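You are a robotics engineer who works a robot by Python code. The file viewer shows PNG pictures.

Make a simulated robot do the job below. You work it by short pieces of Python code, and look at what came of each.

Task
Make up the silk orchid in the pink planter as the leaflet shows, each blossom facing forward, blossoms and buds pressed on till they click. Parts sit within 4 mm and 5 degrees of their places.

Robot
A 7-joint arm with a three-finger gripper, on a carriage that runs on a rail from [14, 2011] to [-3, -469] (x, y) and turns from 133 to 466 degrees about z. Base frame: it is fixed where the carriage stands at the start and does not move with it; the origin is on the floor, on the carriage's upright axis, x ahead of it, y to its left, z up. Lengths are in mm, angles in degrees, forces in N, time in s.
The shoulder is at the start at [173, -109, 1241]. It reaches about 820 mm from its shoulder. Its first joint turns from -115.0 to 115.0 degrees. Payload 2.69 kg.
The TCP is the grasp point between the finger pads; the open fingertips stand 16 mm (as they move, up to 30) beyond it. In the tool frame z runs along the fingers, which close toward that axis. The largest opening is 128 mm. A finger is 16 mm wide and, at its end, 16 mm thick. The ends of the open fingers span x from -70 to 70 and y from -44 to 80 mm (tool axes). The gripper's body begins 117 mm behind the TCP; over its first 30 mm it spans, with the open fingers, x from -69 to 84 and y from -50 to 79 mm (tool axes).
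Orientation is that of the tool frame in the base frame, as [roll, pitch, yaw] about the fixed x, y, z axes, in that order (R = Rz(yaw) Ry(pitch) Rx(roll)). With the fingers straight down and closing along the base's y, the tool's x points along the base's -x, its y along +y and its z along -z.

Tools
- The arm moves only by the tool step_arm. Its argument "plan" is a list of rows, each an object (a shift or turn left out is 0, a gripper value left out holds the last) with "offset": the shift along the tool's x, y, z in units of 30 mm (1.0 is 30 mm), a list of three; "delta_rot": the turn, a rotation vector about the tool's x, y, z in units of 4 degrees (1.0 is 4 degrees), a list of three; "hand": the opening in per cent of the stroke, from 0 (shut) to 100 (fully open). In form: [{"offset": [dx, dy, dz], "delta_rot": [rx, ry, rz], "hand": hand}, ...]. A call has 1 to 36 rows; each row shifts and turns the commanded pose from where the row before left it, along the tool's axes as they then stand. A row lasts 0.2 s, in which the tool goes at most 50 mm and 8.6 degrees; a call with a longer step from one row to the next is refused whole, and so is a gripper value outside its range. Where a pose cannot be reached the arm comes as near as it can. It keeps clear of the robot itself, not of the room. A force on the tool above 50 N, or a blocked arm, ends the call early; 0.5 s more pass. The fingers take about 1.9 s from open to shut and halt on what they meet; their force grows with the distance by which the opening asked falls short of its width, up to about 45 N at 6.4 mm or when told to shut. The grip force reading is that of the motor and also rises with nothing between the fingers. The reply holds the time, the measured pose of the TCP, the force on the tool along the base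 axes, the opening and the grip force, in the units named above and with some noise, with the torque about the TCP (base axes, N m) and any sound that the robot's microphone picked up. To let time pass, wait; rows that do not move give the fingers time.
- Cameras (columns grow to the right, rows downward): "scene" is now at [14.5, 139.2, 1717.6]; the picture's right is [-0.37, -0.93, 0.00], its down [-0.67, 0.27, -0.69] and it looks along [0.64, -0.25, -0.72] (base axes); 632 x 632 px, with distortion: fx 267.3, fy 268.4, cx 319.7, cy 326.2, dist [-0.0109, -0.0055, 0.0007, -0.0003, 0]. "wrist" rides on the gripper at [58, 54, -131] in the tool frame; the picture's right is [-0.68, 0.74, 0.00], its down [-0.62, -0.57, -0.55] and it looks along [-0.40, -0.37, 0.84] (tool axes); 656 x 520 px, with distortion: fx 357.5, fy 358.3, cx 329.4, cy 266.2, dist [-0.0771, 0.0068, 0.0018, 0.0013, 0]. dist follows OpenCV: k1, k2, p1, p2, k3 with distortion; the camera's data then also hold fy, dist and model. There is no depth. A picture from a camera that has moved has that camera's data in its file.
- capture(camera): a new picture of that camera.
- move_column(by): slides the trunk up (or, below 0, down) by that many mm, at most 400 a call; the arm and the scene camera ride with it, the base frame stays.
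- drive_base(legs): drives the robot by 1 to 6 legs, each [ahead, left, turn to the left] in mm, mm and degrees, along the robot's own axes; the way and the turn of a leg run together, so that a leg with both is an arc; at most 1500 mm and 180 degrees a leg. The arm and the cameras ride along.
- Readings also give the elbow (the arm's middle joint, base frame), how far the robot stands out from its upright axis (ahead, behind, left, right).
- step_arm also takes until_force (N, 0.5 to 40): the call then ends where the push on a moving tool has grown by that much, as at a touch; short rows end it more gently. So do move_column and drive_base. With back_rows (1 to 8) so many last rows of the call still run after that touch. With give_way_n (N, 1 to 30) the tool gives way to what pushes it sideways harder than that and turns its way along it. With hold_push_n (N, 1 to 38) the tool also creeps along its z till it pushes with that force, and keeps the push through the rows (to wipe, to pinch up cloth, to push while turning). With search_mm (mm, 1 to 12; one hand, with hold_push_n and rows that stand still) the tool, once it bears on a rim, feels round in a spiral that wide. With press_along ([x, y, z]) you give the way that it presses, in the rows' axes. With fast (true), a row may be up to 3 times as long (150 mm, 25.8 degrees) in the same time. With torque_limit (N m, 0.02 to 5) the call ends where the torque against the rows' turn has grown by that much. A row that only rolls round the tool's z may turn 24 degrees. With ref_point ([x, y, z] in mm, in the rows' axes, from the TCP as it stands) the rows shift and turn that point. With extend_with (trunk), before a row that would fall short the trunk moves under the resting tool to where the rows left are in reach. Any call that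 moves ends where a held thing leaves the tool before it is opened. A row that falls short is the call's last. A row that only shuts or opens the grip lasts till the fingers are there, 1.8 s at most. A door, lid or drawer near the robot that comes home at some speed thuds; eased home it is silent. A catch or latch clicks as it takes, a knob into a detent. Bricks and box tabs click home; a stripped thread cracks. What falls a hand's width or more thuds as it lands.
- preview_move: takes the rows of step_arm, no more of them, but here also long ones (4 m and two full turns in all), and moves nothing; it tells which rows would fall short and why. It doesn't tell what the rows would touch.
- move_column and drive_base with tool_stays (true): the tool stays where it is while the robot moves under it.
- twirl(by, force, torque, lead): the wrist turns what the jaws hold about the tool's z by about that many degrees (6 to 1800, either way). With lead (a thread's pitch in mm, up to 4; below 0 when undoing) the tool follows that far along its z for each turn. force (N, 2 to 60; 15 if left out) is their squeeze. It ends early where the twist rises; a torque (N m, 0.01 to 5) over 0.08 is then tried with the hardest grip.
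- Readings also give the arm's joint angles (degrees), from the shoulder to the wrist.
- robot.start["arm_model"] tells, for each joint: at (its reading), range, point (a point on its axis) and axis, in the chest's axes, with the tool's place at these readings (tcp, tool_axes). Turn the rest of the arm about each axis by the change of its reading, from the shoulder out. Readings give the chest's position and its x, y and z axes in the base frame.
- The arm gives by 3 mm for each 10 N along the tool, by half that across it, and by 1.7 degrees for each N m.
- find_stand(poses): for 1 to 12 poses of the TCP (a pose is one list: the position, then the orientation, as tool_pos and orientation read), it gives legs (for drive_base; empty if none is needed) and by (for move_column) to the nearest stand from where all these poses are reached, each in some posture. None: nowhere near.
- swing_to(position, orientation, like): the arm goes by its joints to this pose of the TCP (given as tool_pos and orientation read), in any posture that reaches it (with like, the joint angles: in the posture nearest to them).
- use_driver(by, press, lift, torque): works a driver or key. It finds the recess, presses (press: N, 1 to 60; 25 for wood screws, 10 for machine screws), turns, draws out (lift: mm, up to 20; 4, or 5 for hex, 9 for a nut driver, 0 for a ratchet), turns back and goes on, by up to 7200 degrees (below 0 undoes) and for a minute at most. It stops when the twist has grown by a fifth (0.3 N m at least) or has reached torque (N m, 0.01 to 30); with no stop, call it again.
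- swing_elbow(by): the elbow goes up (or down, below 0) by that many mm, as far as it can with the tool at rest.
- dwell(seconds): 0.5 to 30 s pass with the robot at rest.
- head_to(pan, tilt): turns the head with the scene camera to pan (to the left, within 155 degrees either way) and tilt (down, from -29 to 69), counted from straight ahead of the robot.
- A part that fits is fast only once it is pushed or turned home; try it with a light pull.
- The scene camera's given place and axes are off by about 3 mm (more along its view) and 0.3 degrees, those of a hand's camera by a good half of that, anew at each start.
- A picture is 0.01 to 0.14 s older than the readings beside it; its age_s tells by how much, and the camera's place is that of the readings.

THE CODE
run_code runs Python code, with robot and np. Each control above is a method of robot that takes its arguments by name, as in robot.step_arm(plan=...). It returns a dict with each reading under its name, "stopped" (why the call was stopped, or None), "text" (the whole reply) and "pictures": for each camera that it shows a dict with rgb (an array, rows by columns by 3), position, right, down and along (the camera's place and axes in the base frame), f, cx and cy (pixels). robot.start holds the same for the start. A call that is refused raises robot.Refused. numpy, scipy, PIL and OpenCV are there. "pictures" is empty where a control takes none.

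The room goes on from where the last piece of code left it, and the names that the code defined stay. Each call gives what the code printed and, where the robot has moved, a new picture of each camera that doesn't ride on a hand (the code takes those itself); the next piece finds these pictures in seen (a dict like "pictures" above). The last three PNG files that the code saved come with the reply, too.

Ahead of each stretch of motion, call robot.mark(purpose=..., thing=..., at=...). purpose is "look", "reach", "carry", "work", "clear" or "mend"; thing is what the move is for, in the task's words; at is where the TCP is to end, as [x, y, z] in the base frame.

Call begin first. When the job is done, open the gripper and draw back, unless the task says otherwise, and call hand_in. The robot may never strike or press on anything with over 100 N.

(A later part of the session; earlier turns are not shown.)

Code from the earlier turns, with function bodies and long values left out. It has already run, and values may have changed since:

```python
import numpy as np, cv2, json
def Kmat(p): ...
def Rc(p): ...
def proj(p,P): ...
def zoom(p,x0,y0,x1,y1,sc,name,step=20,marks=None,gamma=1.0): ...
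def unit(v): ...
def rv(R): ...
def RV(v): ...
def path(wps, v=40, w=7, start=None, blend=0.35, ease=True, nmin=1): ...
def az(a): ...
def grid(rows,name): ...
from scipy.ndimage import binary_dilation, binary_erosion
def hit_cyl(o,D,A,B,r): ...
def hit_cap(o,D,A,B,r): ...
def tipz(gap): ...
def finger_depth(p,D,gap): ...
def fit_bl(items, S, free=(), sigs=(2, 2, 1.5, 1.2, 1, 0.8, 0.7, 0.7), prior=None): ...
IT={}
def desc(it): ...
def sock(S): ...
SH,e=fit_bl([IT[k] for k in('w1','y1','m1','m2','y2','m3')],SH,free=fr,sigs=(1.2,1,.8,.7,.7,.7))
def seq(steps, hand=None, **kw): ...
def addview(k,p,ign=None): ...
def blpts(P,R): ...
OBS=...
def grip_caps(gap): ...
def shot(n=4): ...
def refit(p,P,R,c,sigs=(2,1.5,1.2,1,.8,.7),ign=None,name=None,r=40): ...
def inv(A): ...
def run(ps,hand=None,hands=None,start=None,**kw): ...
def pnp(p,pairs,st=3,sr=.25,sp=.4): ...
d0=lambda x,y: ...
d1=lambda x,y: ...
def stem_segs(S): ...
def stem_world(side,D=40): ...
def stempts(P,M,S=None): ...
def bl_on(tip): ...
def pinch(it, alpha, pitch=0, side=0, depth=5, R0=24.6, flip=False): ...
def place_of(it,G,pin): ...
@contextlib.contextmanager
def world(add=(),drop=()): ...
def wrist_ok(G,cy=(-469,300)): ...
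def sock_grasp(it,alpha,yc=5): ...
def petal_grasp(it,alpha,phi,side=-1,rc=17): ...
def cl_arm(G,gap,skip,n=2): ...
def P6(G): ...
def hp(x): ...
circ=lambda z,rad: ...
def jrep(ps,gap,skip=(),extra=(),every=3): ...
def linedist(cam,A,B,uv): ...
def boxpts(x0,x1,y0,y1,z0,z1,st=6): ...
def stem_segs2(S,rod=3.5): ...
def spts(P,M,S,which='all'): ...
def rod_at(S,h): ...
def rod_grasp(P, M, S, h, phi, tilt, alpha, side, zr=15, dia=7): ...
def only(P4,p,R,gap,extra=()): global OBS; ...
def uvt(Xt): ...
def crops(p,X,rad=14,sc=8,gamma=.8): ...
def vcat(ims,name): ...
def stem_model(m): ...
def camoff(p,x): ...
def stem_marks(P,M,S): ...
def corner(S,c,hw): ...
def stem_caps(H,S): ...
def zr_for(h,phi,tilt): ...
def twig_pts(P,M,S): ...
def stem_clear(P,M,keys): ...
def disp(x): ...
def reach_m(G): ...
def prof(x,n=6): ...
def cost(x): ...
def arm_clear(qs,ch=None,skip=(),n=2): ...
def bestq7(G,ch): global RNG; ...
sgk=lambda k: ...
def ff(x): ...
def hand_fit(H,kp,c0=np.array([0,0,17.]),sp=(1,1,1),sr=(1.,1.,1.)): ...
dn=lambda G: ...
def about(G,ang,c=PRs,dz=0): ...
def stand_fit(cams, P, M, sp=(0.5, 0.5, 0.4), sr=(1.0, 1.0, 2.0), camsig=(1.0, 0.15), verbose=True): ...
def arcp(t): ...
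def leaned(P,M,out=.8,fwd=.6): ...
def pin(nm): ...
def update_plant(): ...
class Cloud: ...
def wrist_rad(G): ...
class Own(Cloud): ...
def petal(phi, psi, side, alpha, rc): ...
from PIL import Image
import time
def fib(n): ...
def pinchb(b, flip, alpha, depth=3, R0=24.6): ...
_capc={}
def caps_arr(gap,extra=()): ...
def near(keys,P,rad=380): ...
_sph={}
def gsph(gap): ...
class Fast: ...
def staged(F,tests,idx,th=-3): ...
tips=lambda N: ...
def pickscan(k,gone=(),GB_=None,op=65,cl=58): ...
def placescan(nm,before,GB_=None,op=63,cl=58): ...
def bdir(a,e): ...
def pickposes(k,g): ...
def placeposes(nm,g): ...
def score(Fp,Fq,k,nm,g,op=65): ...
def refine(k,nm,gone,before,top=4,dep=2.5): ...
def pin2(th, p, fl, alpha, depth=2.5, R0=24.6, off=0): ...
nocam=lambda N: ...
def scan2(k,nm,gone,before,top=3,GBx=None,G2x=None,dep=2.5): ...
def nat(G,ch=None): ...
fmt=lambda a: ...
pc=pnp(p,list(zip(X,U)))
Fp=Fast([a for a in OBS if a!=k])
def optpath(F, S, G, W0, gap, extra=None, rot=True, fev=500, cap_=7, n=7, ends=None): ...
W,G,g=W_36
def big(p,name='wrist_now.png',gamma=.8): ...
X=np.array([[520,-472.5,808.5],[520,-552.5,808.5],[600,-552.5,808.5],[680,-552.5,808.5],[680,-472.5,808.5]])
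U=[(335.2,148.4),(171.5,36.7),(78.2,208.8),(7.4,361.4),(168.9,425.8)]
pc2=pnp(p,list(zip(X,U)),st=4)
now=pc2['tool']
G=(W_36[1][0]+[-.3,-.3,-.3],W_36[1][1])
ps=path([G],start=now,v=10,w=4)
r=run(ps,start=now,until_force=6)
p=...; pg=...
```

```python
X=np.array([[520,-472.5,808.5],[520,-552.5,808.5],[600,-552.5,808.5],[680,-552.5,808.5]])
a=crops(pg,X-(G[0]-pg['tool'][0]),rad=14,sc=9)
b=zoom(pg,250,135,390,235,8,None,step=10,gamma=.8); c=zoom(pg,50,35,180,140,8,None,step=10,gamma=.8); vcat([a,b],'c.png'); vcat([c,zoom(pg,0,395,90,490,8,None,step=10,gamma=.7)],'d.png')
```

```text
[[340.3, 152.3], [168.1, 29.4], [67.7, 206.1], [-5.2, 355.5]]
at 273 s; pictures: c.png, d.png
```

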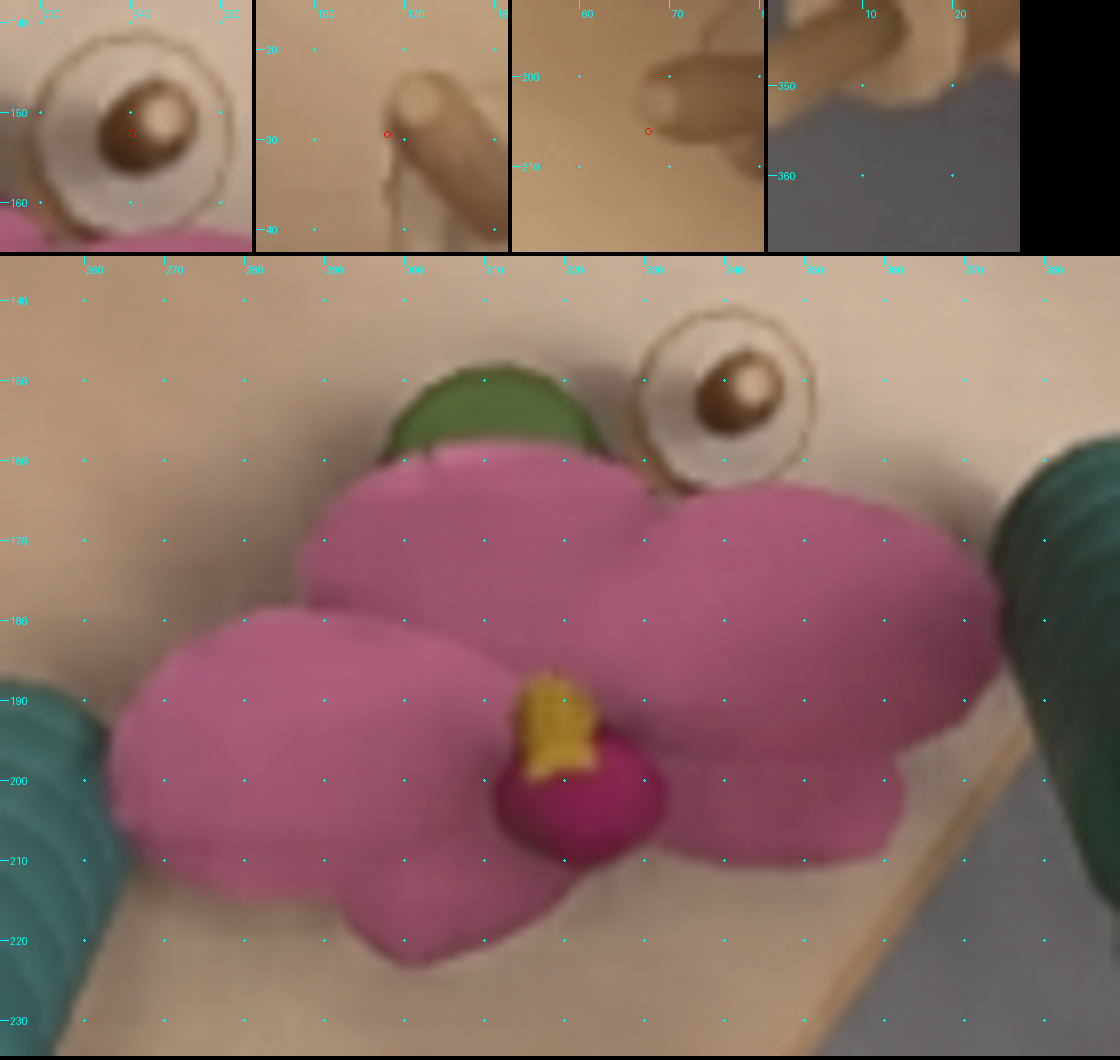

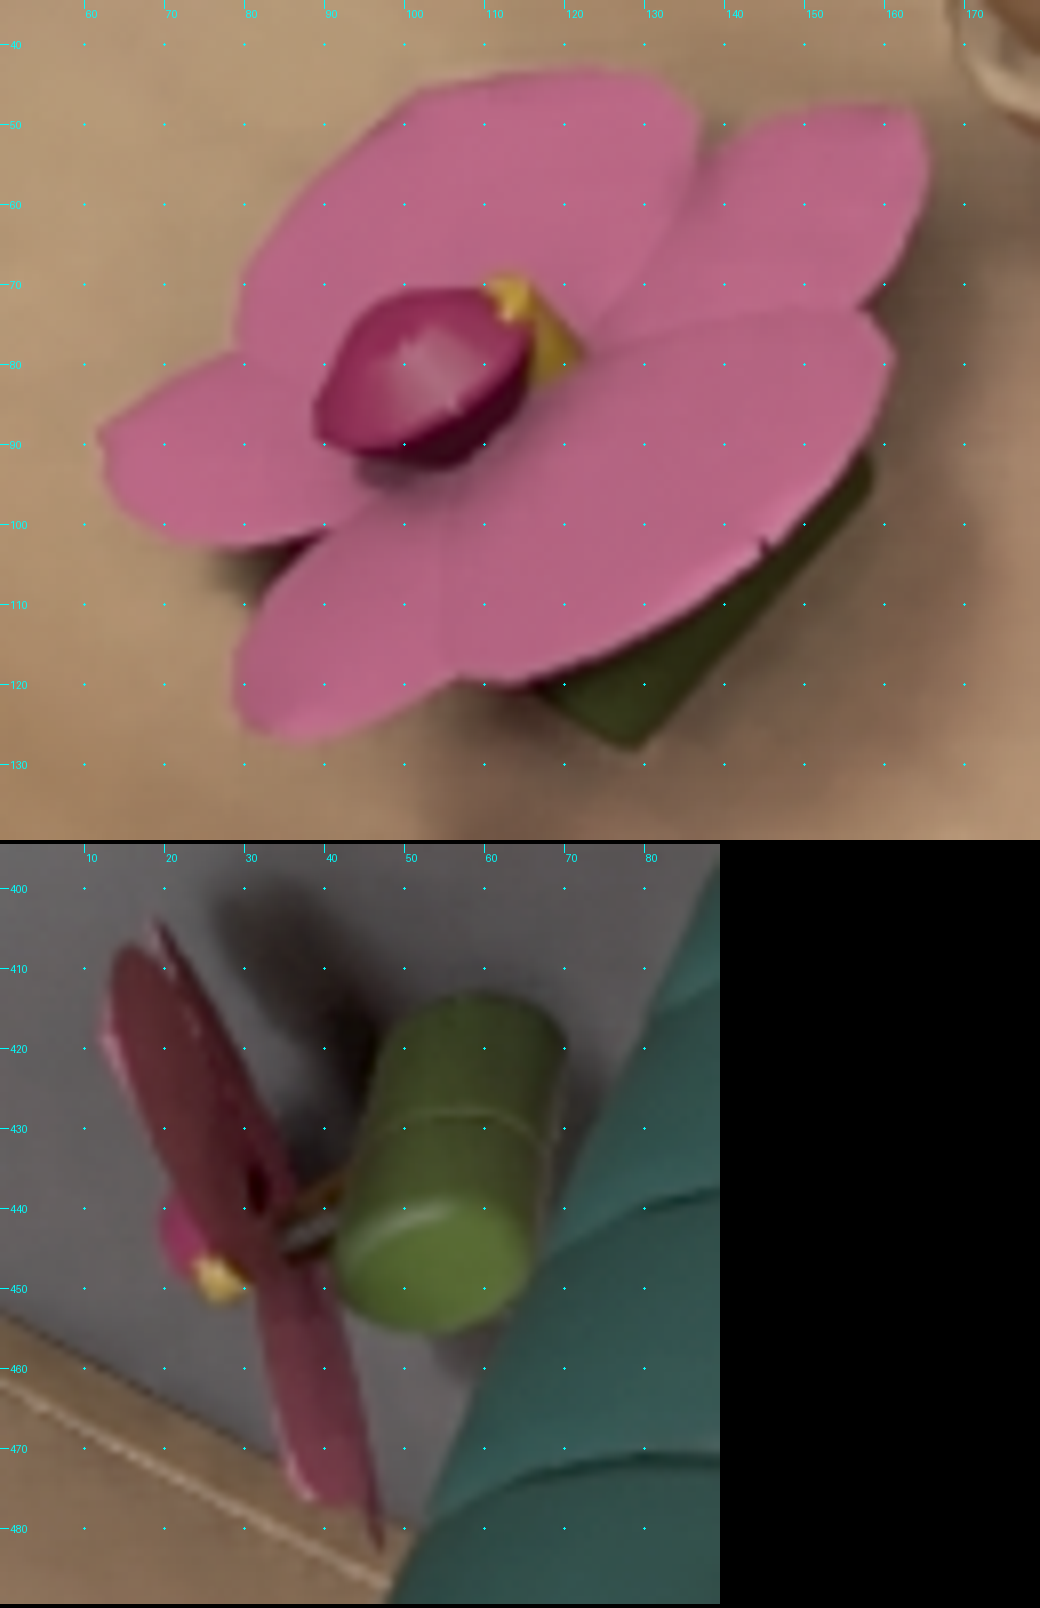

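```python
pc3=pnp(pg,list(zip(X[:3],[(343.5,150.4),(171.5,25.5),(68.8,202.9)])),st=4); print(pc3['tool'][0],G[0])
from scipy.interpolate import CubicSpline
# petal: rim as radius about its own middle (Fourier), height as a quadric
NF=5
def shape0():
    S={}
    for nm_,cx,cy,a,b,rot,z in[('l',12.9,.6,12.7,14.5,0,0),('s',9.4,-14.1,9.6,7.6,-48.6,.5),('t',0,13.7,10.1,9.5,90,-.4)]:
        S[nm_+'c0']=(a+b)/2
        for i in range(1,NF+2): S[nm_+'c%d'%i]=(a-b)/2 if i==2 else 0.
        for i in range(1,NF+1): S[nm_+'s%d'%i]=0.
        S.update({nm_+'z':z,nm_+'zu':.13 if nm_=='l' else 0.,nm_+'zv':0.,nm_+'zuu':0.,nm_+'zvv':0.})
    S.update(ky=-1.5,kz=-12.96,kt=12.,kl=24.3,kr=6.3); return S
PCEN={'l':(12.9,.6,0),'s':(9.4,-14.1,-48.6),'t':(0,13.7,90)}
def rim(S,nm_,sg,a):
    r=S[nm_+'c0']+sum(S[nm_+'c%d'%i]*np.cos(i*a) for i in range(1,NF+2))+sum(S[nm_+'s%d'%i]*np.sin(i*a) for i in range(1,NF+1)); u,v=r*np.cos(a),r*np.sin(a); cx,cy,ro=PCEN[nm_]; c_,s_=np.cos(np.radians(ro)),np.sin(np.radians(ro))
    return np.c_[sg*(cx+u*c_-v*s_),cy+u*s_+v*c_,S[nm_+'z']+S[nm_+'zu']*u+S[nm_+'zv']*v+S[nm_+'zuu']*(u*u/100-.5)+S[nm_+'zvv']*(v*v/100-.5)]
PARTS=[('l',1),('l',-1),('s',1),('s',-1),('t',1)]
def sockp(S,t,a):
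    A,B,ax=sock(S); e1=np.array([1.,0,0]); e2=np.cross(ax,e1); return A+np.outer(t,B-A)+S['kr']*(np.outer(np.cos(a),e1)+np.outer(np.sin(a),e2))
def mpts(S,ids):
    out=np.zeros((len(ids),3))
    for j in np.unique(ids[:,0]).astype(int):
        m=ids[:,0]==j; out[m]=rim(S,*PARTS[j],ids[m,1]) if j<5 else sockp(S,ids[m,2],ids[m,1])
    return out
def fproj(p,X):
    c=(X-p['position'])@Rc(p).T; x=c[:,0]/c[:,2]; y=c[:,1]/c[:,2]; k1,k2,p1,p2,k3=p['dist']; r2=x*x+y*y; g_=1+k1*r2+k2*r2*r2; K=Kmat(p)
    return np.c_[K[0,0]*(x*g_+2*p1*x*y+p2*(r2+2*x*x))+K[0,2],K[1,1]*(y*g_+p1*(r2+2*y*y)+2*p2*x*y)+K[1,2]]
def inpoly(poly,U): c=poly.astype(np.float32).reshape(-1,1,2); return np.array([cv2.pointPolygonTest(c,(float(a),float(b)),True) for a,b in U])
def contour(p,P,R,S,ign=None):
    a=np.linspace(0,2*np.pi,72,endpoint=False); polys=[fproj(p,rim(S,*pt,a)@R.T+P) for pt in PARTS]; cam=R.T@(p['position']-P); front=cam[2]>0
    A,B,ax=sock(S); v=cam-(A+B)/2; a0=np.arctan2(v@np.cross(ax,[1.,0,0]),v[0]); aa=np.linspace(0,2*np.pi,36,endpoint=False); tt=np.linspace(.08,.92,10)
    sid=np.r_[np.c_[np.full(36,5),aa,np.zeros(36)],np.c_[np.full(36,5),aa,np.ones(36)],np.c_[np.full(10,5),np.full(10,a0+np.pi/2),tt],np.c_[np.full(10,5),np.full(10,a0-np.pi/2),tt]]
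    su=fproj(p,mpts(S,sid)@R.T+P); hull=cv2.convexHull(su.astype(np.float32))[:,0]; ids=[];U=[];N=[]
    for j,po in enumerate(polys):
        t=np.roll(po,-1,0)-np.roll(po,1,0); n=np.c_[t[:,1],-t[:,0]]; n/=np.linalg.norm(n,axis=1)[:,None]+1e-9; n*=np.sign(((po-po.mean(0))*n).sum()); ok=inpoly(po,po-2.2*n)>0
        for i,o in enumerate(polys):
            if i!=j: ok&=(inpoly(o,po)<-.7)&(inpoly(o,po+2.5*n)<-.5)
        h0,h1=inpoly(hull,po),inpoly(hull,po+2.5*n); ok&=((h0<-.8)&(h1<-.5))|((h0>.8)&(h1>.5)&front)
        ids.append(np.c_[np.full(72,j),a,np.zeros(72)][ok]); U.append(po[ok]); N.append(n[ok])
    ok=inpoly(hull,su)<.15; n=np.array([inpoly(hull,su-d)-inpoly(hull,su+d) for d in([.7,0],[0,.7])]).T; n/=np.linalg.norm(n,axis=1)[:,None]+1e-9
    for o in polys:
        if front: ok&=(inpoly(o,su)<-1)&(inpoly(o,su-2.2*n)<0)&(inpoly(o,su+2.2*n)<0)
        else: h0,h1=inpoly(o,su),inpoly(o,su+2.5*n); ok&=((h0<-.8)&(h1<-.5))|((h0>.8)&(h1>.5))
    ids=np.concatenate(ids+[sid[ok]]); U=np.concatenate(U+[su[ok]]); N=np.concatenate(N+[n[ok]]); Hh,Ww=p['rgb'].shape[:2]; ok=(U[:,0]>4)&(U[:,0]<Ww-5)&(U[:,1]>4)&(U[:,1]<Hh-5)
    if 'tool' in p and len(U):
        dist=np.linalg.norm(mpts(S,ids)@R.T+P-p['position'],axis=1)
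        for s_ in(-2,0,3):
            nn=cv2.undistortPointsIter((U+s_*N).reshape(-1,1,2),Kmat(p),np.array(p['dist'],float),None,None,(3,20,1e-7))[:,0]; D=np.c_[nn,np.ones(len(nn))]@Rc(p); D/=np.linalg.norm(D,axis=1)[:,None]; ok&=finger_depth(p,D,p['gap'])>dist-(1 if s_>0 else 0)
    for po in ign or[]: ok&=inpoly(np.array(po,float),U)<0
    return ids[ok],U[ok],N[ok],polys,hull
def measure(p,U,N,rng=3):
    im=p['rgb'].astype(np.float32); s_=np.arange(-rng-2.5,rng+2.51,.25); T_=np.c_[-N[:,1],N[:,0]]; pr=0
    for w in(-.7,0,.7):
        Q=U[:,None]+N[:,None]*s_[None,:,None]+T_[:,None]*w; pr=pr+cv2.remap(im,Q[...,0].astype(np.float32),Q[...,1].astype(np.float32),cv2.INTER_CUBIC,borderMode=cv2.BORDER_REPLICATE)/3
    gd=np.linalg.norm(pr[:,4:]-pr[:,:-4],axis=2); sm=s_[2:-2]; gw=gd*np.exp(-.5*(sm/(rng*1.2))**2)*(abs(sm)<=rng); i=gw.argmax(1); d=np.zeros(len(U)); con=np.zeros(len(U))
    for j in range(len(U)):
        c=i[j]+2; a_,b_=pr[j,c-7],pr[j,c+7]; e=b_-a_; con[j]=np.linalg.norm(e); f_=((pr[j,c-7:c+8]-a_)@e/(e@e+1e-6)); d[j]=s_[c]+1.75-(f_.sum()-.5*(f_[0]+f_[-1]))*.25
    return U+N*d[:,None],con
def drawb(p,P,R,S,size=400,ign=None,rng=1.5):
    ids,U,N,polys,hull=contour(p,P,R,S,ign); al=np.r_[np.concatenate(polys),hull]; c=(al.min(0)+al.max(0))/2; h=np.ptp(al,axis=0).max()/2+8; sc=size/(2*h); M=np.array([[sc,0,-sc*(c[0]-h)],[0,sc,-sc*(c[1]-h)]])
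    im=cv2.warpAffine((255*(np.clip(p['rgb'],0,255)/255)**.75).astype(np.uint8),M,(size,size),flags=cv2.INTER_CUBIC); f_=lambda u:tuple(np.round((M[:,:2]@u+M[:,2])*16).astype(int).tolist())
    for u in U: cv2.circle(im,f_(u),18,(0,255,255),-1,cv2.LINE_AA,4)
    return Image.fromarray(im)
BS_=shape0(); print(np.abs(fproj(pc3,X)-proj(pc3,X)).max())
grid([[drawb(pc3,IT[k_]['P'],IT[k_]['R'],BS_) for k_ in('m1','m2','m3')],[drawb(pc2,IT[k_]['P'],IT[k_]['R'],BS_) for k_ in('m4','y1','y2')]],'fit.png')
```

```text
pnp [-2.63 -1.18 -1.58  0.02  0.06  0.31] res px [ 0.1 -0.1 -0.1  0.1  0.  -0. ] sd [0.62 0.66 0.4 ]
[ 557.17 -454.06  806.65] [ 555.94 -453.64  807.37]
2.842170943040401e-14
at 273 s; pictures: fit.png
```

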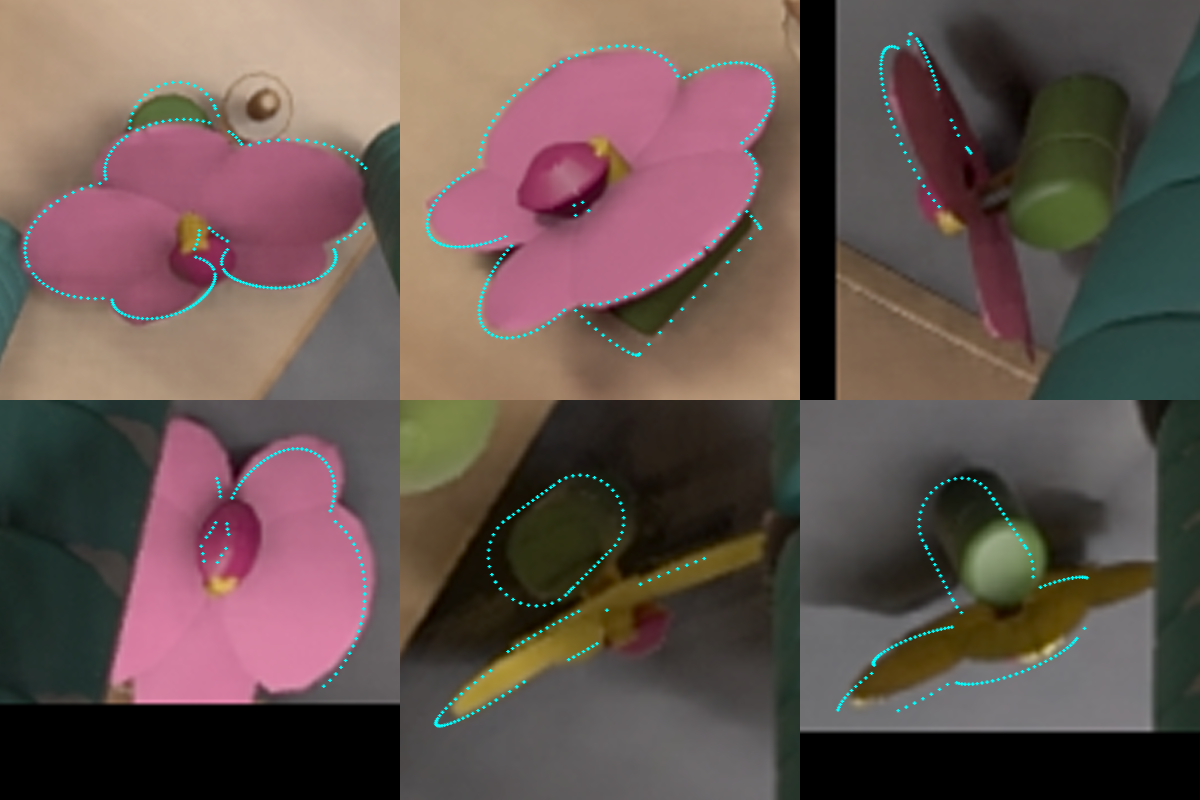

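```python
u,v=np.meshgrid(np.arange(0,656,2.),np.arange(0,520,2.)); nn=cv2.undistortPointsIter(np.stack([u,v],-1).reshape(-1,1,2),Kmat(pg),np.array(pg['dist'],float),None,None,(3,20,1e-7))[:,0]; D=np.c_[nn,np.ones(len(nn))]@Rc(pg); D/=np.linalg.norm(D,axis=1)[:,None]
m=np.isfinite(finger_depth(pg,D,pg['gap'])).reshape(u.shape); m=cv2.resize(m.astype(np.uint8),(1312,1040),interpolation=cv2.INTER_NEAREST); im=cv2.resize((255*(np.clip(pg['rgb'],0,255)/255)**.7).astype(np.uint8),(1312,1040)); im[(m!=np.roll(m,1,0))|(m!=np.roll(m,1,1))]=(255,0,0); Image.fromarray(im).save('c.png')
for k_ in IT: print(k_,[(round(np.linalg.norm(v.p['position']-IT[k_]['P'])),round(np.degrees(np.arccos(unit(v.p['position']-IT[k_]['P'])@IT[k_]['R'][:,2])))) for v in IT[k_]['views']])
```

```text
w1 [(550, 44), (345, 49), (321, 35)]
y1 [(613, 76), (377, 62), (361, 32), (303, 78)]
m1 [(555, 73), (349, 51), (355, 40), (264, 60), (181, 59)]
m2 [(581, 44), (431, 82), (274, 47), (193, 53)]
y2 [(667, 88), (413, 81), (345, 57), (376, 72), (358, 94)]
m3 [(697, 92), (460, 94)]
m4 [(682, 13), (434, 20), (428, 31), (347, 21)]
w4 [(298, 75), (310, 74), (459, 64), (304, 63)]
w2 [(630, 71), (287, 69), (298, 67)]
w3 [(525, 70), (593, 45), (357, 55)]
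at 273 s; pictures: c.png
```

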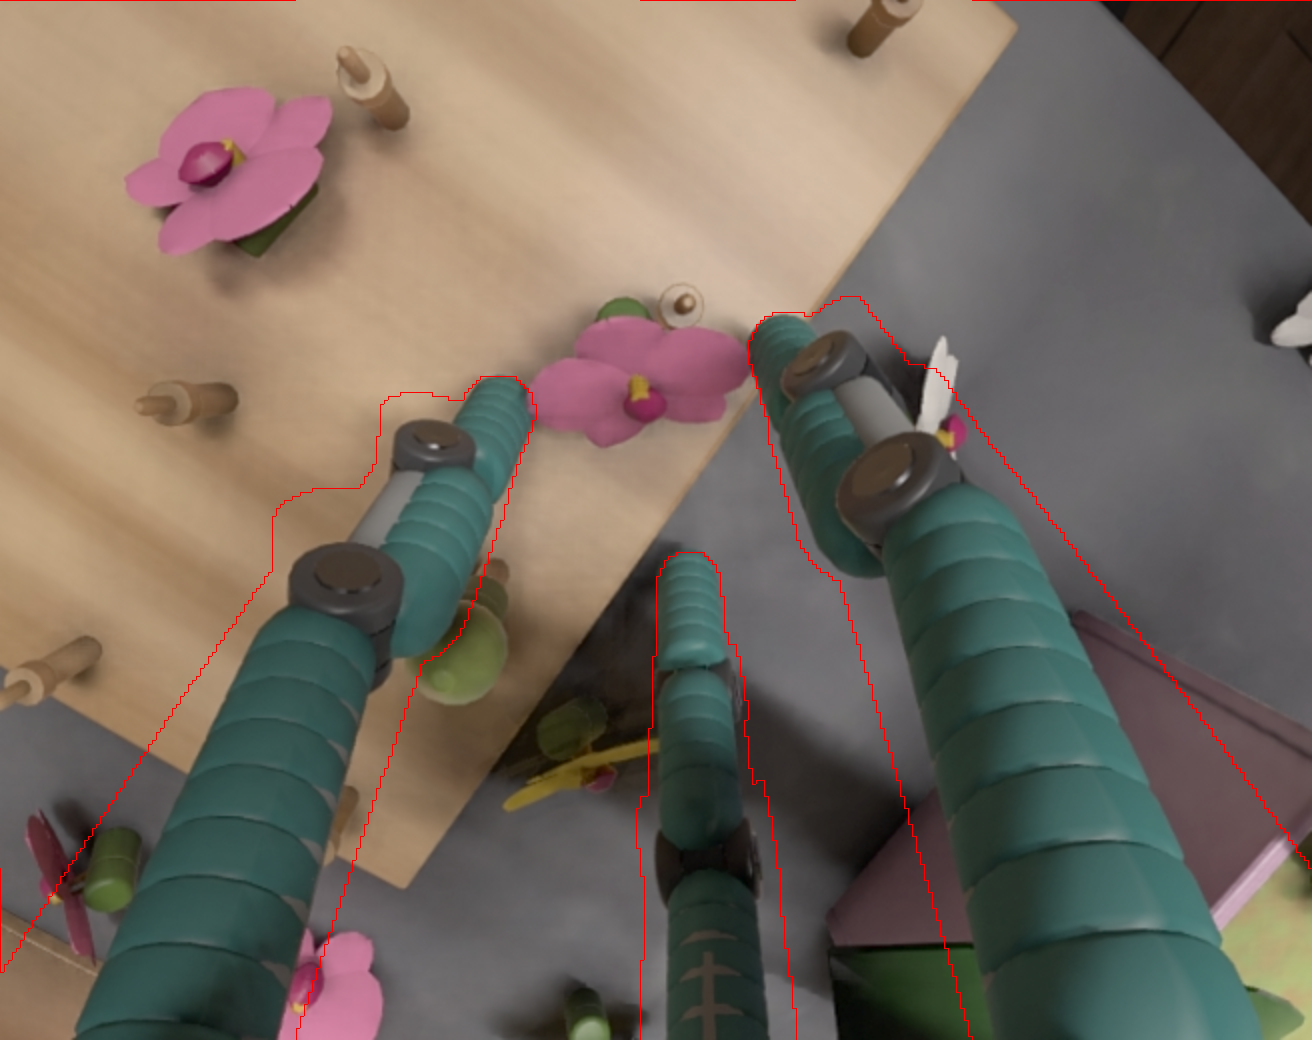

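```python
FP=dict(mr=8.3,mo=0.,m0=38,m1=66,k1o=8.,k1z=28,k1r=6.,k1w=8.,k2o=8.,k2z=72,k2r=7.,k2w=8.7,pr=8.6,po=8.,pe=44.)
def fparts(gap,F_=None):
    F_=F_ or FP; zc=tipz(gap); r=gap/2+8; Z=np.array([0,0,1.]); o=[]
    for a in(90,210,330):
        e=az(a); n=az(a+90); K1=e*(r+F_['k1o'])+Z*(zc-F_['k1z']); K2=e*(r+F_['k2o'])+Z*(zc-F_['k2z']); E=e*F_['pe']+Z*-125
        o+=[(e*r+Z*zc,e*r+Z*(zc-25),8.1,hit_cap),(e*(r+F_['mo'])+Z*(zc-F_['m0']),e*(r+F_['mo'])+Z*(zc-F_['m1']),F_['mr'],hit_cap),(K2+unit(E-K2)*10,E,F_['pr'],hit_cap),
            (K1-n*F_['k1w'],K1+n*F_['k1w'],F_['k1r'],hit_cyl),(K2-n*F_['k2w'],K2+n*F_['k2w'],F_['k2r'],hit_cyl),(K1,K2,5.5,hit_cyl)]
    return o
def finger_depth(p,D,gap,F_=None,pad=.4):
    pt,Rt=p['tool']; o=Rt.T@(p['position']-pt); Dt=D@Rt; t=np.full(len(D),np.inf)
    for A,B,rr,fn_ in fparts(gap,F_): t=np.minimum(t,fn_(o,Dt,A,B,rr+pad))
    return t
from PIL import ImageDraw
polys=[[(500,377),(525,385),(534,410),(520,455),(494,503),(492,530),(460,600),(440,640),(410,657),(393,657),(383,683),(373,692),(350,760),(303,940),(280,1040),(77,1040),(150,870),(255,632),(292,608),(289,580),(305,553),(335,544),(392,468),(395,440),(410,424),(440,420),(455,418),(475,388)],
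[(688,550),(712,558),(722,600),(726,660),(739,680),(740,720),(745,818),(759,840),(762,890),(756,900),(770,1040),(662,1040),(662,895),(655,850),(660,825),(659,710),(654,690),(659,665),(657,580),(665,557)],
[(785,315),(810,322),(818,335),(848,332),(866,355),(868,368),(918,432),(945,445),(962,482),(995,500),(1060,600),(1222,925),(1250,990),(1285,1040),(1003,1040),(940,800),(886,565),(872,577),(842,570),(820,545),(782,460),(778,432),(755,375),(749,350),(758,325)]]
im_=Image.new('L',(1312,1040)); [ImageDraw.Draw(im_).polygon(po,fill=1) for po in polys]; gt=np.array(im_)[1::8,1::8]>0; D4=D.reshape(260,328,3)[::2,::2]; sel=binary_dilation(gt,iterations=5)&~binary_erosion(gt,iterations=4,border_value=1); Ds=D4[sel]; gts=gt[sel]
def bad(F_): return (np.isfinite(finger_depth(pg,Ds,pg['gap'],F_,0))!=gts).sum()
b0=bad(FP); print(b0)
for st in(2,1,1,.5,.5,.25):
    for k_ in FP:
        if k_=='po': continue
        for sg in(1,-1):
            while True:
                F_={**FP,k_:FP[k_]+sg*st}; b=bad(F_)
                if b<b0: b0=b; FP=F_
                else: break
print(b0,FP)
m=np.isfinite(finger_depth(pg,D,pg['gap'],pad=0)).reshape(u.shape); m=cv2.resize(m.astype(np.uint8),(1312,1040),interpolation=cv2.INTER_NEAREST); im=cv2.resize((255*(np.clip(pg['rgb'],0,255)/255)**.7).astype(np.uint8),(1312,1040)); im[(m!=np.roll(m,1,0))|(m!=np.roll(m,1,1))]=(255,0,0); Image.fromarray(im).save('c.png')
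```

```text
792
231 {'mr': 7.300000000000001, 'mo': 0.0, 'm0': 38, 'm1': 71.25, 'k1o': 7.0, 'k1z': 34, 'k1r': 6.0, 'k1w': 8.0, 'k2o': 8.0, 'k2z': 77.75, 'k2r': 6.0, 'k2w': 8.7, 'pr': 8.1, 'po': 8.0, 'pe': 40.5}
at 273 s; pictures: c.png
```

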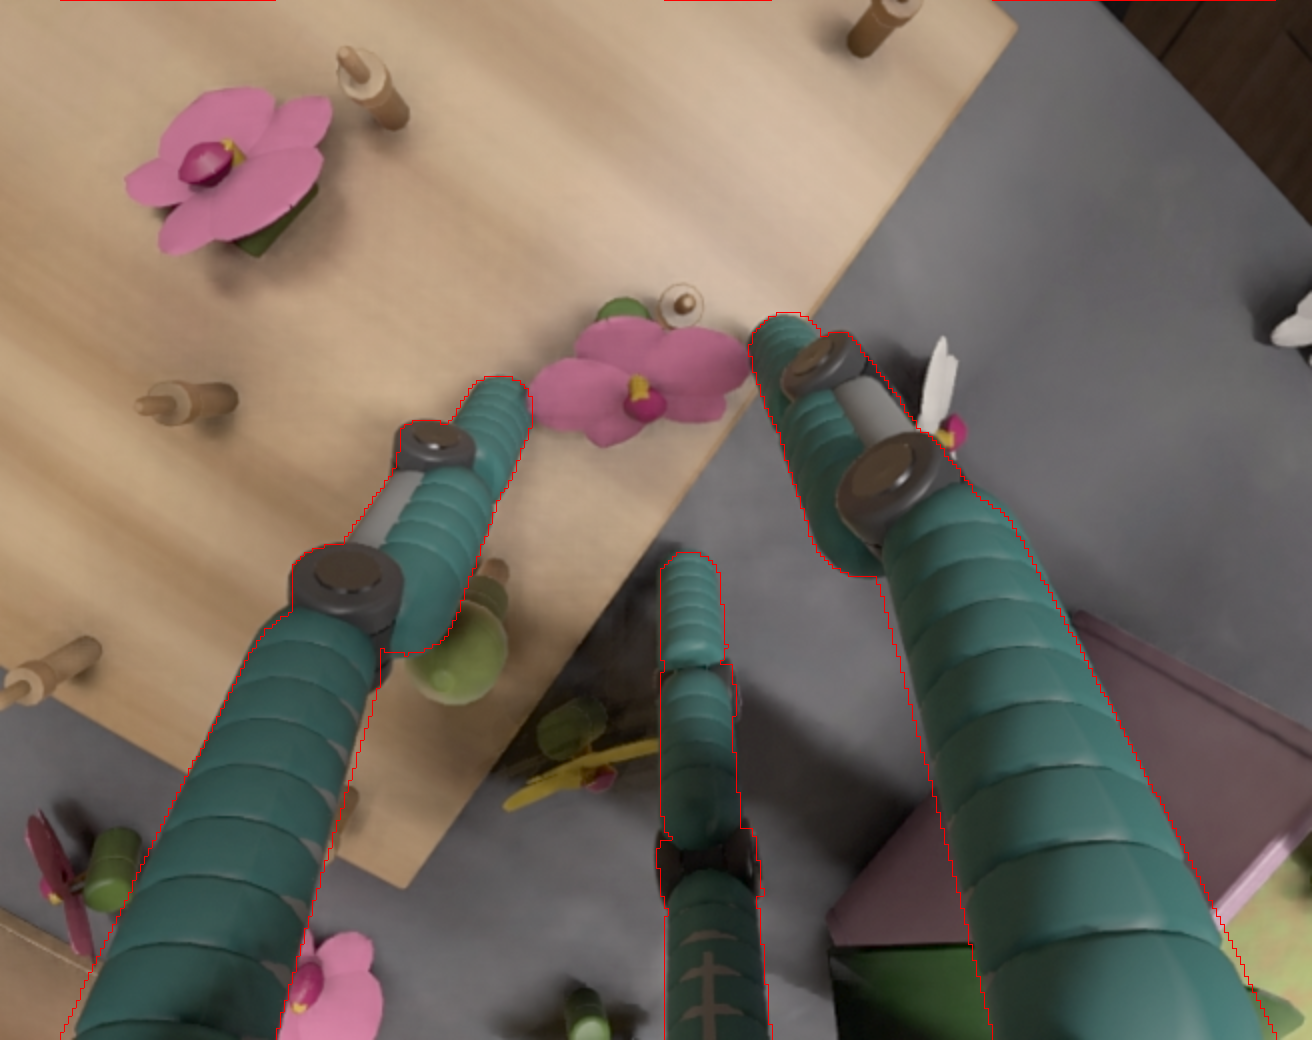

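```python
grip_caps_fat=grip_caps
def grip_caps(gap):
    zc=tipz(gap); r=gap/2+8; Z=np.array([0,0,1.]); C=[]
    for a in(90,210,330):
        e=az(a); n=az(a+90); K1=e*(r+7)+Z*(zc-34); K2=e*(r+8)+Z*(zc-78)
        C+=[('tip%d'%a,e*r+Z*zc,e*r+Z*(zc-32),8),('mid%d'%a,e*r+Z*(zc-36),e*r+Z*(zc-71),8.2),('prox%d'%a,K2,e*41+Z*(-125),9),('k1_%d'%a,K1-n*4,K1+n*4,7.4),('k2_%d'%a,K2-n*4.5,K2+n*4.5,7.6),('link%d'%a,K1,K2,6)]
    for a in range(0,360,45): C.append(('palm',az(a)*35+Z*-132,az(a)*35+Z*-200,15))
    return C+[('wrist',Z*-170,Z*-280,48),('camera',np.array([62,58,-140.]),np.array([45,42,-160.]),25)]
_sph.clear(); _capc.clear()
def lipmask(p,P,R,U):
    a=np.linspace(0,6.28,16); Q=np.concatenate([np.c_[r_*np.cos(a)*.85,r_*np.sin(a)-5,np.full(16,z)] for r_,z in[(8,1),(8,5),(4,7.5)]]+[np.c_[3*np.cos(a),3*np.sin(a),np.full(16,7.5)]]); h=cv2.convexHull(fproj(p,Q@R.T+P).astype(np.float32))[:,0]; return inpoly(h,U)<-1.5
def corres(p,P,R,S,rng,ign=None):
    ids,U,N,_,_=contour(p,P,R,S,ign)
    if not len(U): return ids,U,N,np.zeros(0)
    X=mpts(S,ids); ok=((np.hypot(X[:,0],X[:,1])>14)|(ids[:,0]==5))&(lipmask(p,P,R,U)|((p['position']-P)@R[:,2]<-40)); ids,U,N=ids[ok],U[ok],N[ok]
    if not len(U): return ids,U,N,np.zeros(0)
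    E,con=measure(p,U,N,rng); w=np.clip((con-8)/30,0,1)**.5; d=np.r_[np.linalg.norm(np.diff(U,axis=0),axis=1),1.5]; return ids,E,N,w*np.sqrt(np.clip(d/1.5,.1,1.5))
def bundle(objs,S,S0=None,free=(),rngs=(3,3,2,1.5,1.5,1),sp=.35,verbose=False):
    # objs: dict(P,R,views=[dict(p,sig,off,ign)],prior=fn)
    S=dict(S); nf=len(free)
    for rng in rngs:
        n=nf+sum(6+3*len(o['views']) for o in objs); Hs=np.zeros((n,n)); gs=np.zeros(n); at=nf; log=[]
        for o in objs:
            o['at']=at
            for iv,v in enumerate(o['views']):
                P=o['P']+v['off']; R=o['R']; p=v['p']; ids,E,N,w=corres(p,P,R,S,rng,v.get('ign')); io=at+6+3*iv+np.arange(3); Hs[io,io]+=1/v['sig']**2; gs[io]+=v['off']/v['sig']**2
                if len(ids)<3: continue
                X=mpts(S,ids); f_=lambda X,P,R:((fproj(p,X@R.T+P)-E)*N).sum(1); r0=f_(X,P,R)
                Jt=[(f_(X,P+d*.05,R)-r0)/.05 for d in np.eye(3)]; Jr=[(f_(X,P,R@RV(d*.1))-r0)/.1 for d in np.eye(3)]; Js=[(f_(mpts({**S,k_:S[k_]+.01},ids),P,R)-r0)/.01 for k_ in free]
                J=np.array(Js+Jt+Jr+Jt).T; c_=.35*rng; W_=w**2/(1+(r0/c_)**2)**1.5/sp**2/3; ii=np.r_[np.arange(nf),at+np.arange(6),io].astype(int); Hs[np.ix_(ii,ii)]+=J.T@(J*W_[:,None]); gs[ii]+=J.T@(W_*r0); v['rms']=round(float(np.median(np.abs(r0[w>.3]))),2) if (w>.3).any() else None; v['n']=int((w>.3).sum()); v['ns']=int(((w>.3)&(ids[:,0]==5)).sum())
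            ii=at+np.arange(6); Hs[ii,ii]+=np.array([.01,.01,.01,.005,.005,.005])
            if o.get('prior'):
                r0=o['prior'](o['P'],o['R']); J=np.array([(o['prior'](o['P']+d*.05,o['R'])-r0)/.05 for d in np.eye(3)]+[(o['prior'](o['P'],o['R']@RV(d*.1))-r0)/.1 for d in np.eye(3)]).T; Hs[np.ix_(ii,ii)]+=J.T@J; gs[ii]+=J.T@r0
            at+=6+3*len(o['views'])
        for j,k_ in enumerate(free):
            sg=.15 if k_[-2:] in('zu','zv') else 3 if k_[0]=='k' else 1.5; Hs[j,j]+=1/sg**2; gs[j]+=(S[k_]-S0[k_])/sg**2
        dx=-np.linalg.solve(Hs,gs)*1.15
        for j,k_ in enumerate(free): S[k_]+=dx[j]
        for o in objs:
            a_=o['at']; o['P']=o['P']+dx[a_:a_+3].clip(-4,4); o['R']=o['R']@RV(dx[a_+3:a_+6].clip(-6,6))
            for iv,v in enumerate(o['views']): v['off']=v['off']+dx[a_+6+3*iv:a_+9+3*iv].clip(-4,4)
    C_=np.linalg.inv(Hs)
    for o in objs: o['cov']=C_[o['at']:o['at']+6,o['at']:o['at']+6]
    return S,dict(zip(free,np.sqrt(np.diag(C_)[:nf])))
def V(p,sig,ign=None): return dict(p=p,sig=sig,off=np.zeros(3),ign=ign)
OB={}
for k_ in IT:
    if k_=='w4': continue
    vs=[V(v.p,2.,v.ign) for v in IT[k_]['views'] if v.p is not pc and v.p is not pc2 and np.linalg.norm(v.p['position']-IT[k_]['P'])<470]
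    for pp,ks in[(pc,'m1 m2 m4 y1 y2 w3'),(pc2,'m1 m2 m4 y1 y2 w3'),(pc3,'m2 m3 y1 m4')]:
        if k_ in ks: vs.append(V(pp,.3 if k_ in 'm1 m2' else .7))
    OB[k_]=dict(P=IT[k_]['P'].copy(),R=IT[k_]['R'].copy(),views=vs)
OB['w3']['P']=np.array([401,-312,782.5]); OB['m1g']=dict(P=IT['m1']['P']+[1,0,0],R=IT['m1']['R'].copy(),views=[V(pc3,.01)],prior=lambda P,R:np.array([(P[2]-OB['m1']['P'][2])/1.]))
t=time.time(); BS_=shape0(); bundle(list(OB.values()),BS_,rngs=(6,6,5,4,3,2,2)); print(time.time()-t)
def rep(OB):
    for k_,o in OB.items(): print(k_,desc(o),[(v.get('rms'),v.get('n'),v.get('ns'),round(np.linalg.norm(v['off']),1)) for v in o['views']])
def showb(OB,keys,S,name,size=250): grid([[drawb(v['p'],OB[k_]['P']+v['off'],OB[k_]['R'],S,size,v.get('ign')) for v in OB[k_]['views']] for k_ in keys],name)
rep(OB); showb(OB,['m1','m2','m3','m4','m1g'],BS_,'f1.png'); showb(OB,['y1','y2','w1','w2','w3'],BS_,'f2.png',220)
```

```text
7.655103445053101
w1 P [ 507.42 -399.19  783.37] az 127.3 el 36.8 roll 8.9 [(0.13, 155, 12, np.float64(0.5)), (0.15, 158, 0, np.float64(0.5))]
y1 P [ 632.36 -421.9   778.63] az 59.0 el 35.7 roll 10.3 [(0.15, 169, 29, np.float64(2.4)), (0.15, 167, 0, np.float64(2.8)), (0.21, 114, 36, np.float64(0.0)), (0.39, 125, 44, np.float64(0.5)), (0.44, 131, 40, np.float64(0.2))]
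m1 P [ 537.5  -469.2   791.45] az 41.1 el 36.0 roll 10.9 [(0.19, 165, 15, np.float64(2.1)), (0.2, 162, 0, np.float64(2.9)), (0.18, 162, 22, np.float64(0.1)), (0.33, 164, 20, np.float64(0.2))]
m2 P [ 549.26 -569.41  789.12] az -126.8 el 54.9 roll 32.4 [(0.6, 102, 58, np.float64(2.5)), (0.26, 173, 8, np.float64(0.1)), (0.42, 184, 14, np.float64(0.1)), (0.49, 198, 28, np.float64(0.1))]
y2 P [ 721.81 -360.71  778.64] az 45.8 el 36.8 roll -9.2 [(0.25, 121, 43, np.float64(2.6)), (0.23, 170, 19, np.float64(3.7)), (0.29, 159, 37, np.float64(4.7)), (0.37, 53, 53, np.float64(0.5)), (0.48, 161, 49, np.float64(0.8))]
m3 P [ 757.61 -527.46  772.66] az -45.3 el 35.5 roll -9.1 [(0.33, 64, 55, np.float64(4.0)), (0.41, 125, 33, np.float64(0.5))]
m4 P [ 746.36 -451.47  781.83] az 175.9 el 35.5 roll 11.3 [(0.15, 163, 0, np.float64(1.9)), (0.24, 162, 0, np.float64(3.7)), (0.18, 171, 0, np.float64(0.5)), (0.29, 87, 0, np.float64(0.5)), (0.39, 59, 0, np.float64(0.5))]
w2 P [ 549.18 -142.02  780.52] az 119.7 el 36.6 roll -9.7 [(0.24, 120, 34, np.float64(0.9)), (0.21, 166, 32, np.float64(0.9))]
w3 P [ 398.61 -310.89  779.5 ] az 19.9 el 36.8 roll -8.1 [(0.23, 165, 15, np.float64(0.5)), (0.27, 168, 27, np.float64(0.5))]
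m1g P [ 538.83 -470.44  791.66] az 41.6 el 35.9 roll 10.9 [(0.32, 150, 19, np.float64(0.0))]
at 273 s; pictures: f1.png, f2.png
```

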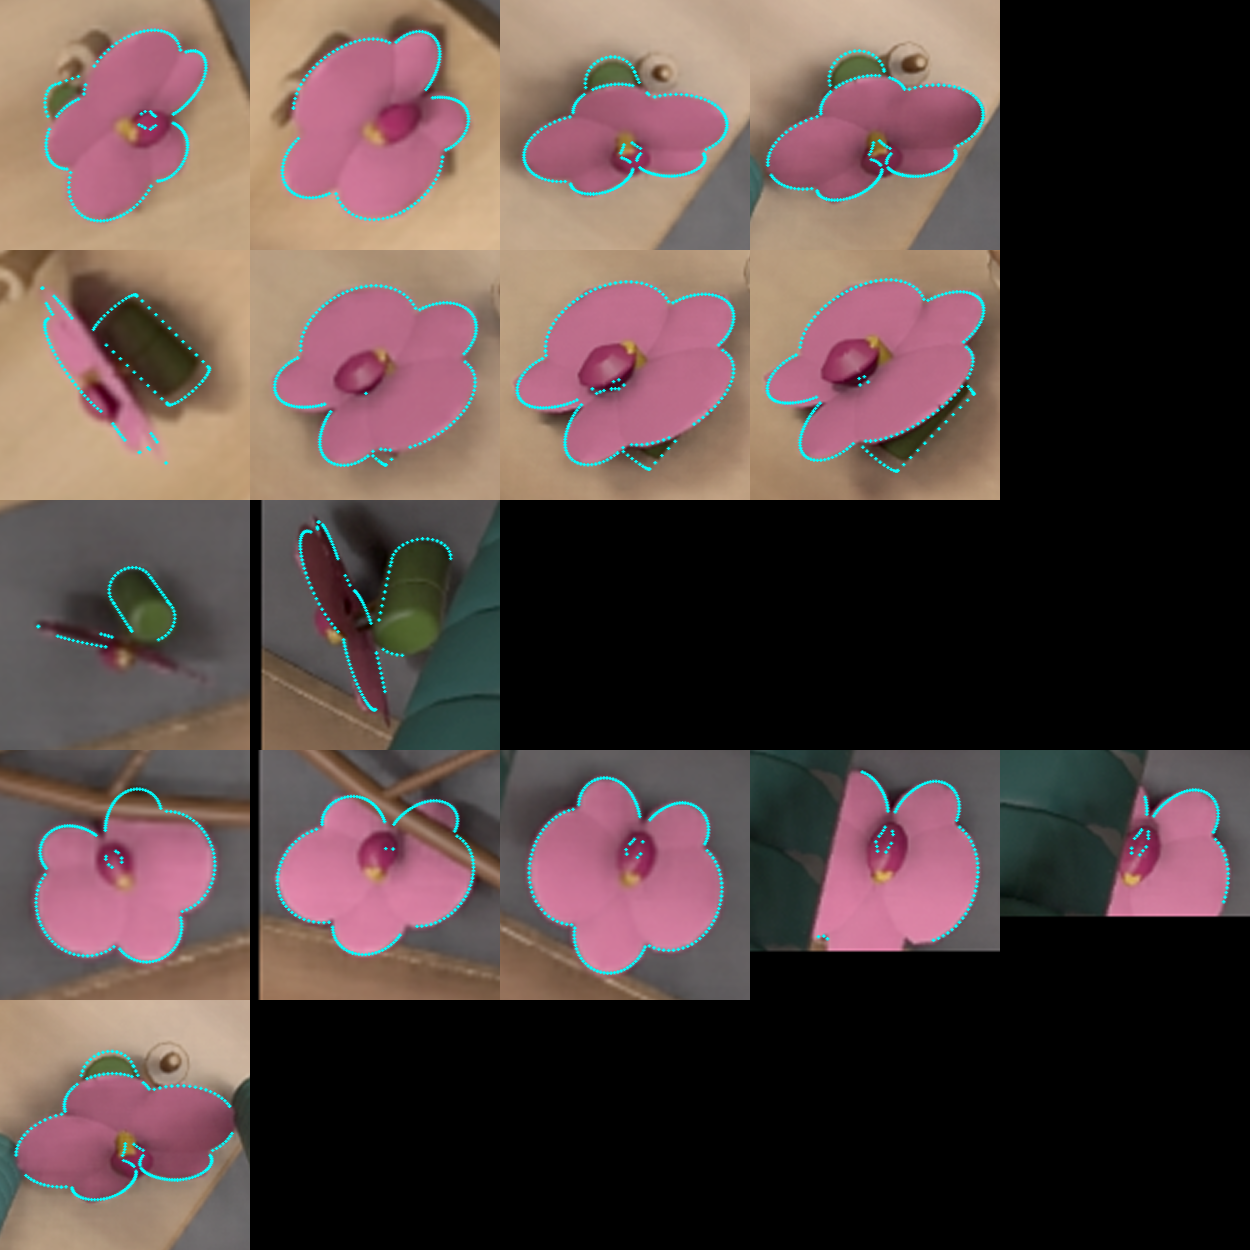

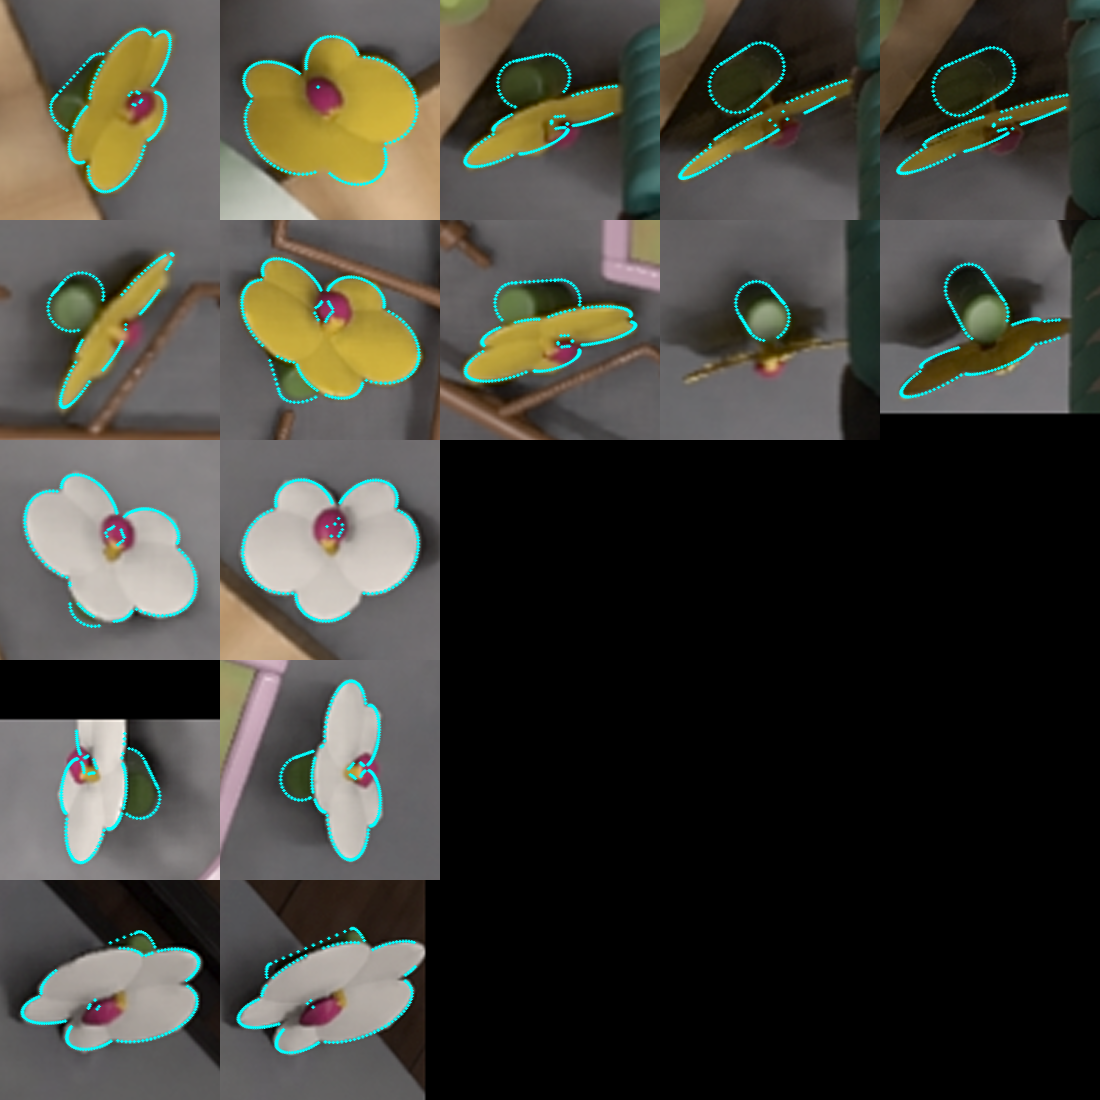

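```python
FREE=[k_ for k_ in BS_ if not(k_[0]=='t' and(k_[1]=='s' or k_=='tzv')) and k_ not in('lz',)]
S00=shape0(); t=time.time()
BS_,sd=bundle(list(OB.values()),BS_,S00,free=FREE,rngs=(3,3,2.5,2,2,1.5,1.5,1.2,1.2,1)); print(time.time()-t)
print({k_:(round(float(BS_[k_]),2),round(float(sd[k_]),2)) for k_ in FREE}); rep(OB)
def lows(o,S):
    a=np.linspace(0,6.28,40); so=np.r_[sockp(S,np.zeros(40),a),sockp(S,np.ones(40),a)]; pe=np.concatenate([rim(S,*pt,a) for pt in PARTS]); return [round(float((X@o['R'].T+o['P'])[:,2].min()),1) for X in(so,pe)]
print({k_:lows(o,BS_) for k_,o in OB.items()}); showb(OB,['m1','m2','m3','m4','m1g'],BS_,'f1.png'); showb(OB,['y1','y2','w1','w2','w3'],BS_,'f2.png',220)
```

```text
24.039624214172363
{'lc0': (13.2, 0.68), 'lc1': (0.41, 1.1), 'lc2': (-0.61, 0.85), 'lc3': (-0.56, 0.76), 'lc4': (0.47, 0.6), 'lc5': (-0.18, 0.41), 'lc6': (0.06, 0.15), 'ls1': (-0.37, 0.96), 'ls2': (0.21, 0.96), 'ls3': (-0.44, 0.78), 'ls4': (0.21, 0.53), 'ls5': (0.08, 0.2), 'lzu': (0.1, 0.01), 'lzv': (-0.01, 0.03), 'lzuu': (0.37, 0.5), 'lzvv': (0.09, 0.38), 'sc0': (8.77, 0.8), 'sc1': (-0.11, 1.08), 'sc2': (0.75, 0.97), 'sc3': (-0.03, 0.76), 'sc4': (0.2, 0.55), 'sc5': (-0.04, 0.41), 'sc6': (0.09, 0.16), 'ss1': (-0.16, 0.93), 'ss2': (0.05, 0.91), 'ss3': (0.05, 0.96), 'ss4': (-0.09, 0.74), 'ss5': (0.02, 0.27), 'sz': (0.26, 0.66), 'szu': (0.12, 0.03), 'szv': (-0.04, 0.03), 'szuu': (1.01, 0.71), 'szvv': (0.41, 1.11), 'tc0': (9.67, 0.79), 'tc1': (-0.09, 1.21), 'tc2': (0.33, 0.88), 'tc3': (0.04, 0.96), 'tc4': (-0.06, 0.85), 'tc5': (0.25, 0.49), 'tc6': (-0.11, 0.16), 'tz': (-0.98, 0.68), 'tzu': (0.04, 0.07), 'tzuu': (0.08, 0.78), 'tzvv': (-0.26, 1.1), 'ky': (-1.93, 0.96), 'kz': (-12.15, 0.41), 'kt': (13.04, 1.97), 'kl': (22.62, 0.22), 'kr': (6.35, 0.05)}
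w1 P [ 507.61 -399.18  784.13] az 127.5 el 35.7 roll 8.9 [(0.07, 146, 7, np.float64(0.5)), (0.07, 161, 0, np.float64(0.5))]
y1 P [ 631.36 -422.81  781.2 ] az 59.0 el 34.9 roll 10.8 [(0.09, 174, 29, np.float64(1.9)), (0.11, 165, 0, np.float64(2.2)), (0.13, 107, 34, np.float64(0.2)), (0.16, 121, 44, np.float64(0.3)), (0.15, 120, 40, np.float64(0.2))]
m1 P [ 537.44 -469.67  793.1 ] az 41.5 el 34.8 roll 10.8 [(0.12, 165, 14, np.float64(1.8)), (0.11, 161, 0, np.float64(1.8)), (0.1, 164, 20, np.float64(0.0)), (0.12, 160, 18, np.float64(0.1))]
m2 P [ 549.05 -568.84  790.37] az -124.6 el 55.1 roll 32.7 [(0.29, 101, 54, np.float64(1.0)), (0.07, 166, 6, np.float64(0.2)), (0.11, 178, 12, np.float64(0.1)), (0.14, 188, 22, np.float64(0.2))]
y2 P [ 720.25 -361.94  780.65] az 45.5 el 35.6 roll -9.2 [(0.21, 129, 40, np.float64(2.0)), (0.11, 172, 19, np.float64(2.4)), (0.16, 164, 36, np.float64(3.7)), (0.47, 51, 50, np.float64(0.2)), (0.14, 129, 44, np.float64(0.8))]
m3 P [ 753.22 -526.44  776.45] az -45.7 el 34.8 roll -10.4 [(0.26, 63, 52, np.float64(2.5)), (0.23, 118, 33, np.float64(0.3))]
m4 P [ 746.14 -451.46  782.59] az 176.2 el 34.7 roll 11.1 [(0.11, 162, 0, np.float64(1.9)), (0.17, 163, 0, np.float64(3.3)), (0.08, 166, 0, np.float64(0.5)), (0.09, 78, 0, np.float64(0.5)), (0.11, 55, 0, np.float64(0.6))]
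w2 P [ 549.41 -142.76  782.64] az 119.4 el 35.4 roll -9.8 [(0.09, 124, 33, np.float64(0.3)), (0.1, 167, 30, np.float64(0.3))]
w3 P [ 400.41 -313.45  782.93] az 20.5 el 35.3 roll -8.8 [(0.15, 155, 11, np.float64(0.6)), (0.16, 162, 24, np.float64(0.6))]
m1g P [ 538.75 -470.75  792.89] az 42.0 el 34.8 roll 10.9 [(0.12, 148, 17, np.float64(0.0))]
{'w1': [762.6, 764.9], 'y1': [759.8, 761.5], 'm1': [771.7, 773.4], 'm2': [774.4, 777.1], 'y2': [759.1, 761.4], 'm3': [755.0, 756.8], 'm4': [761.2, 762.8], 'w2': [761.1, 763.2], 'w3': [761.4, 763.7], 'm1g': [771.5, 773.2]}
at 273 s; pictures: f1.png, f2.png
```

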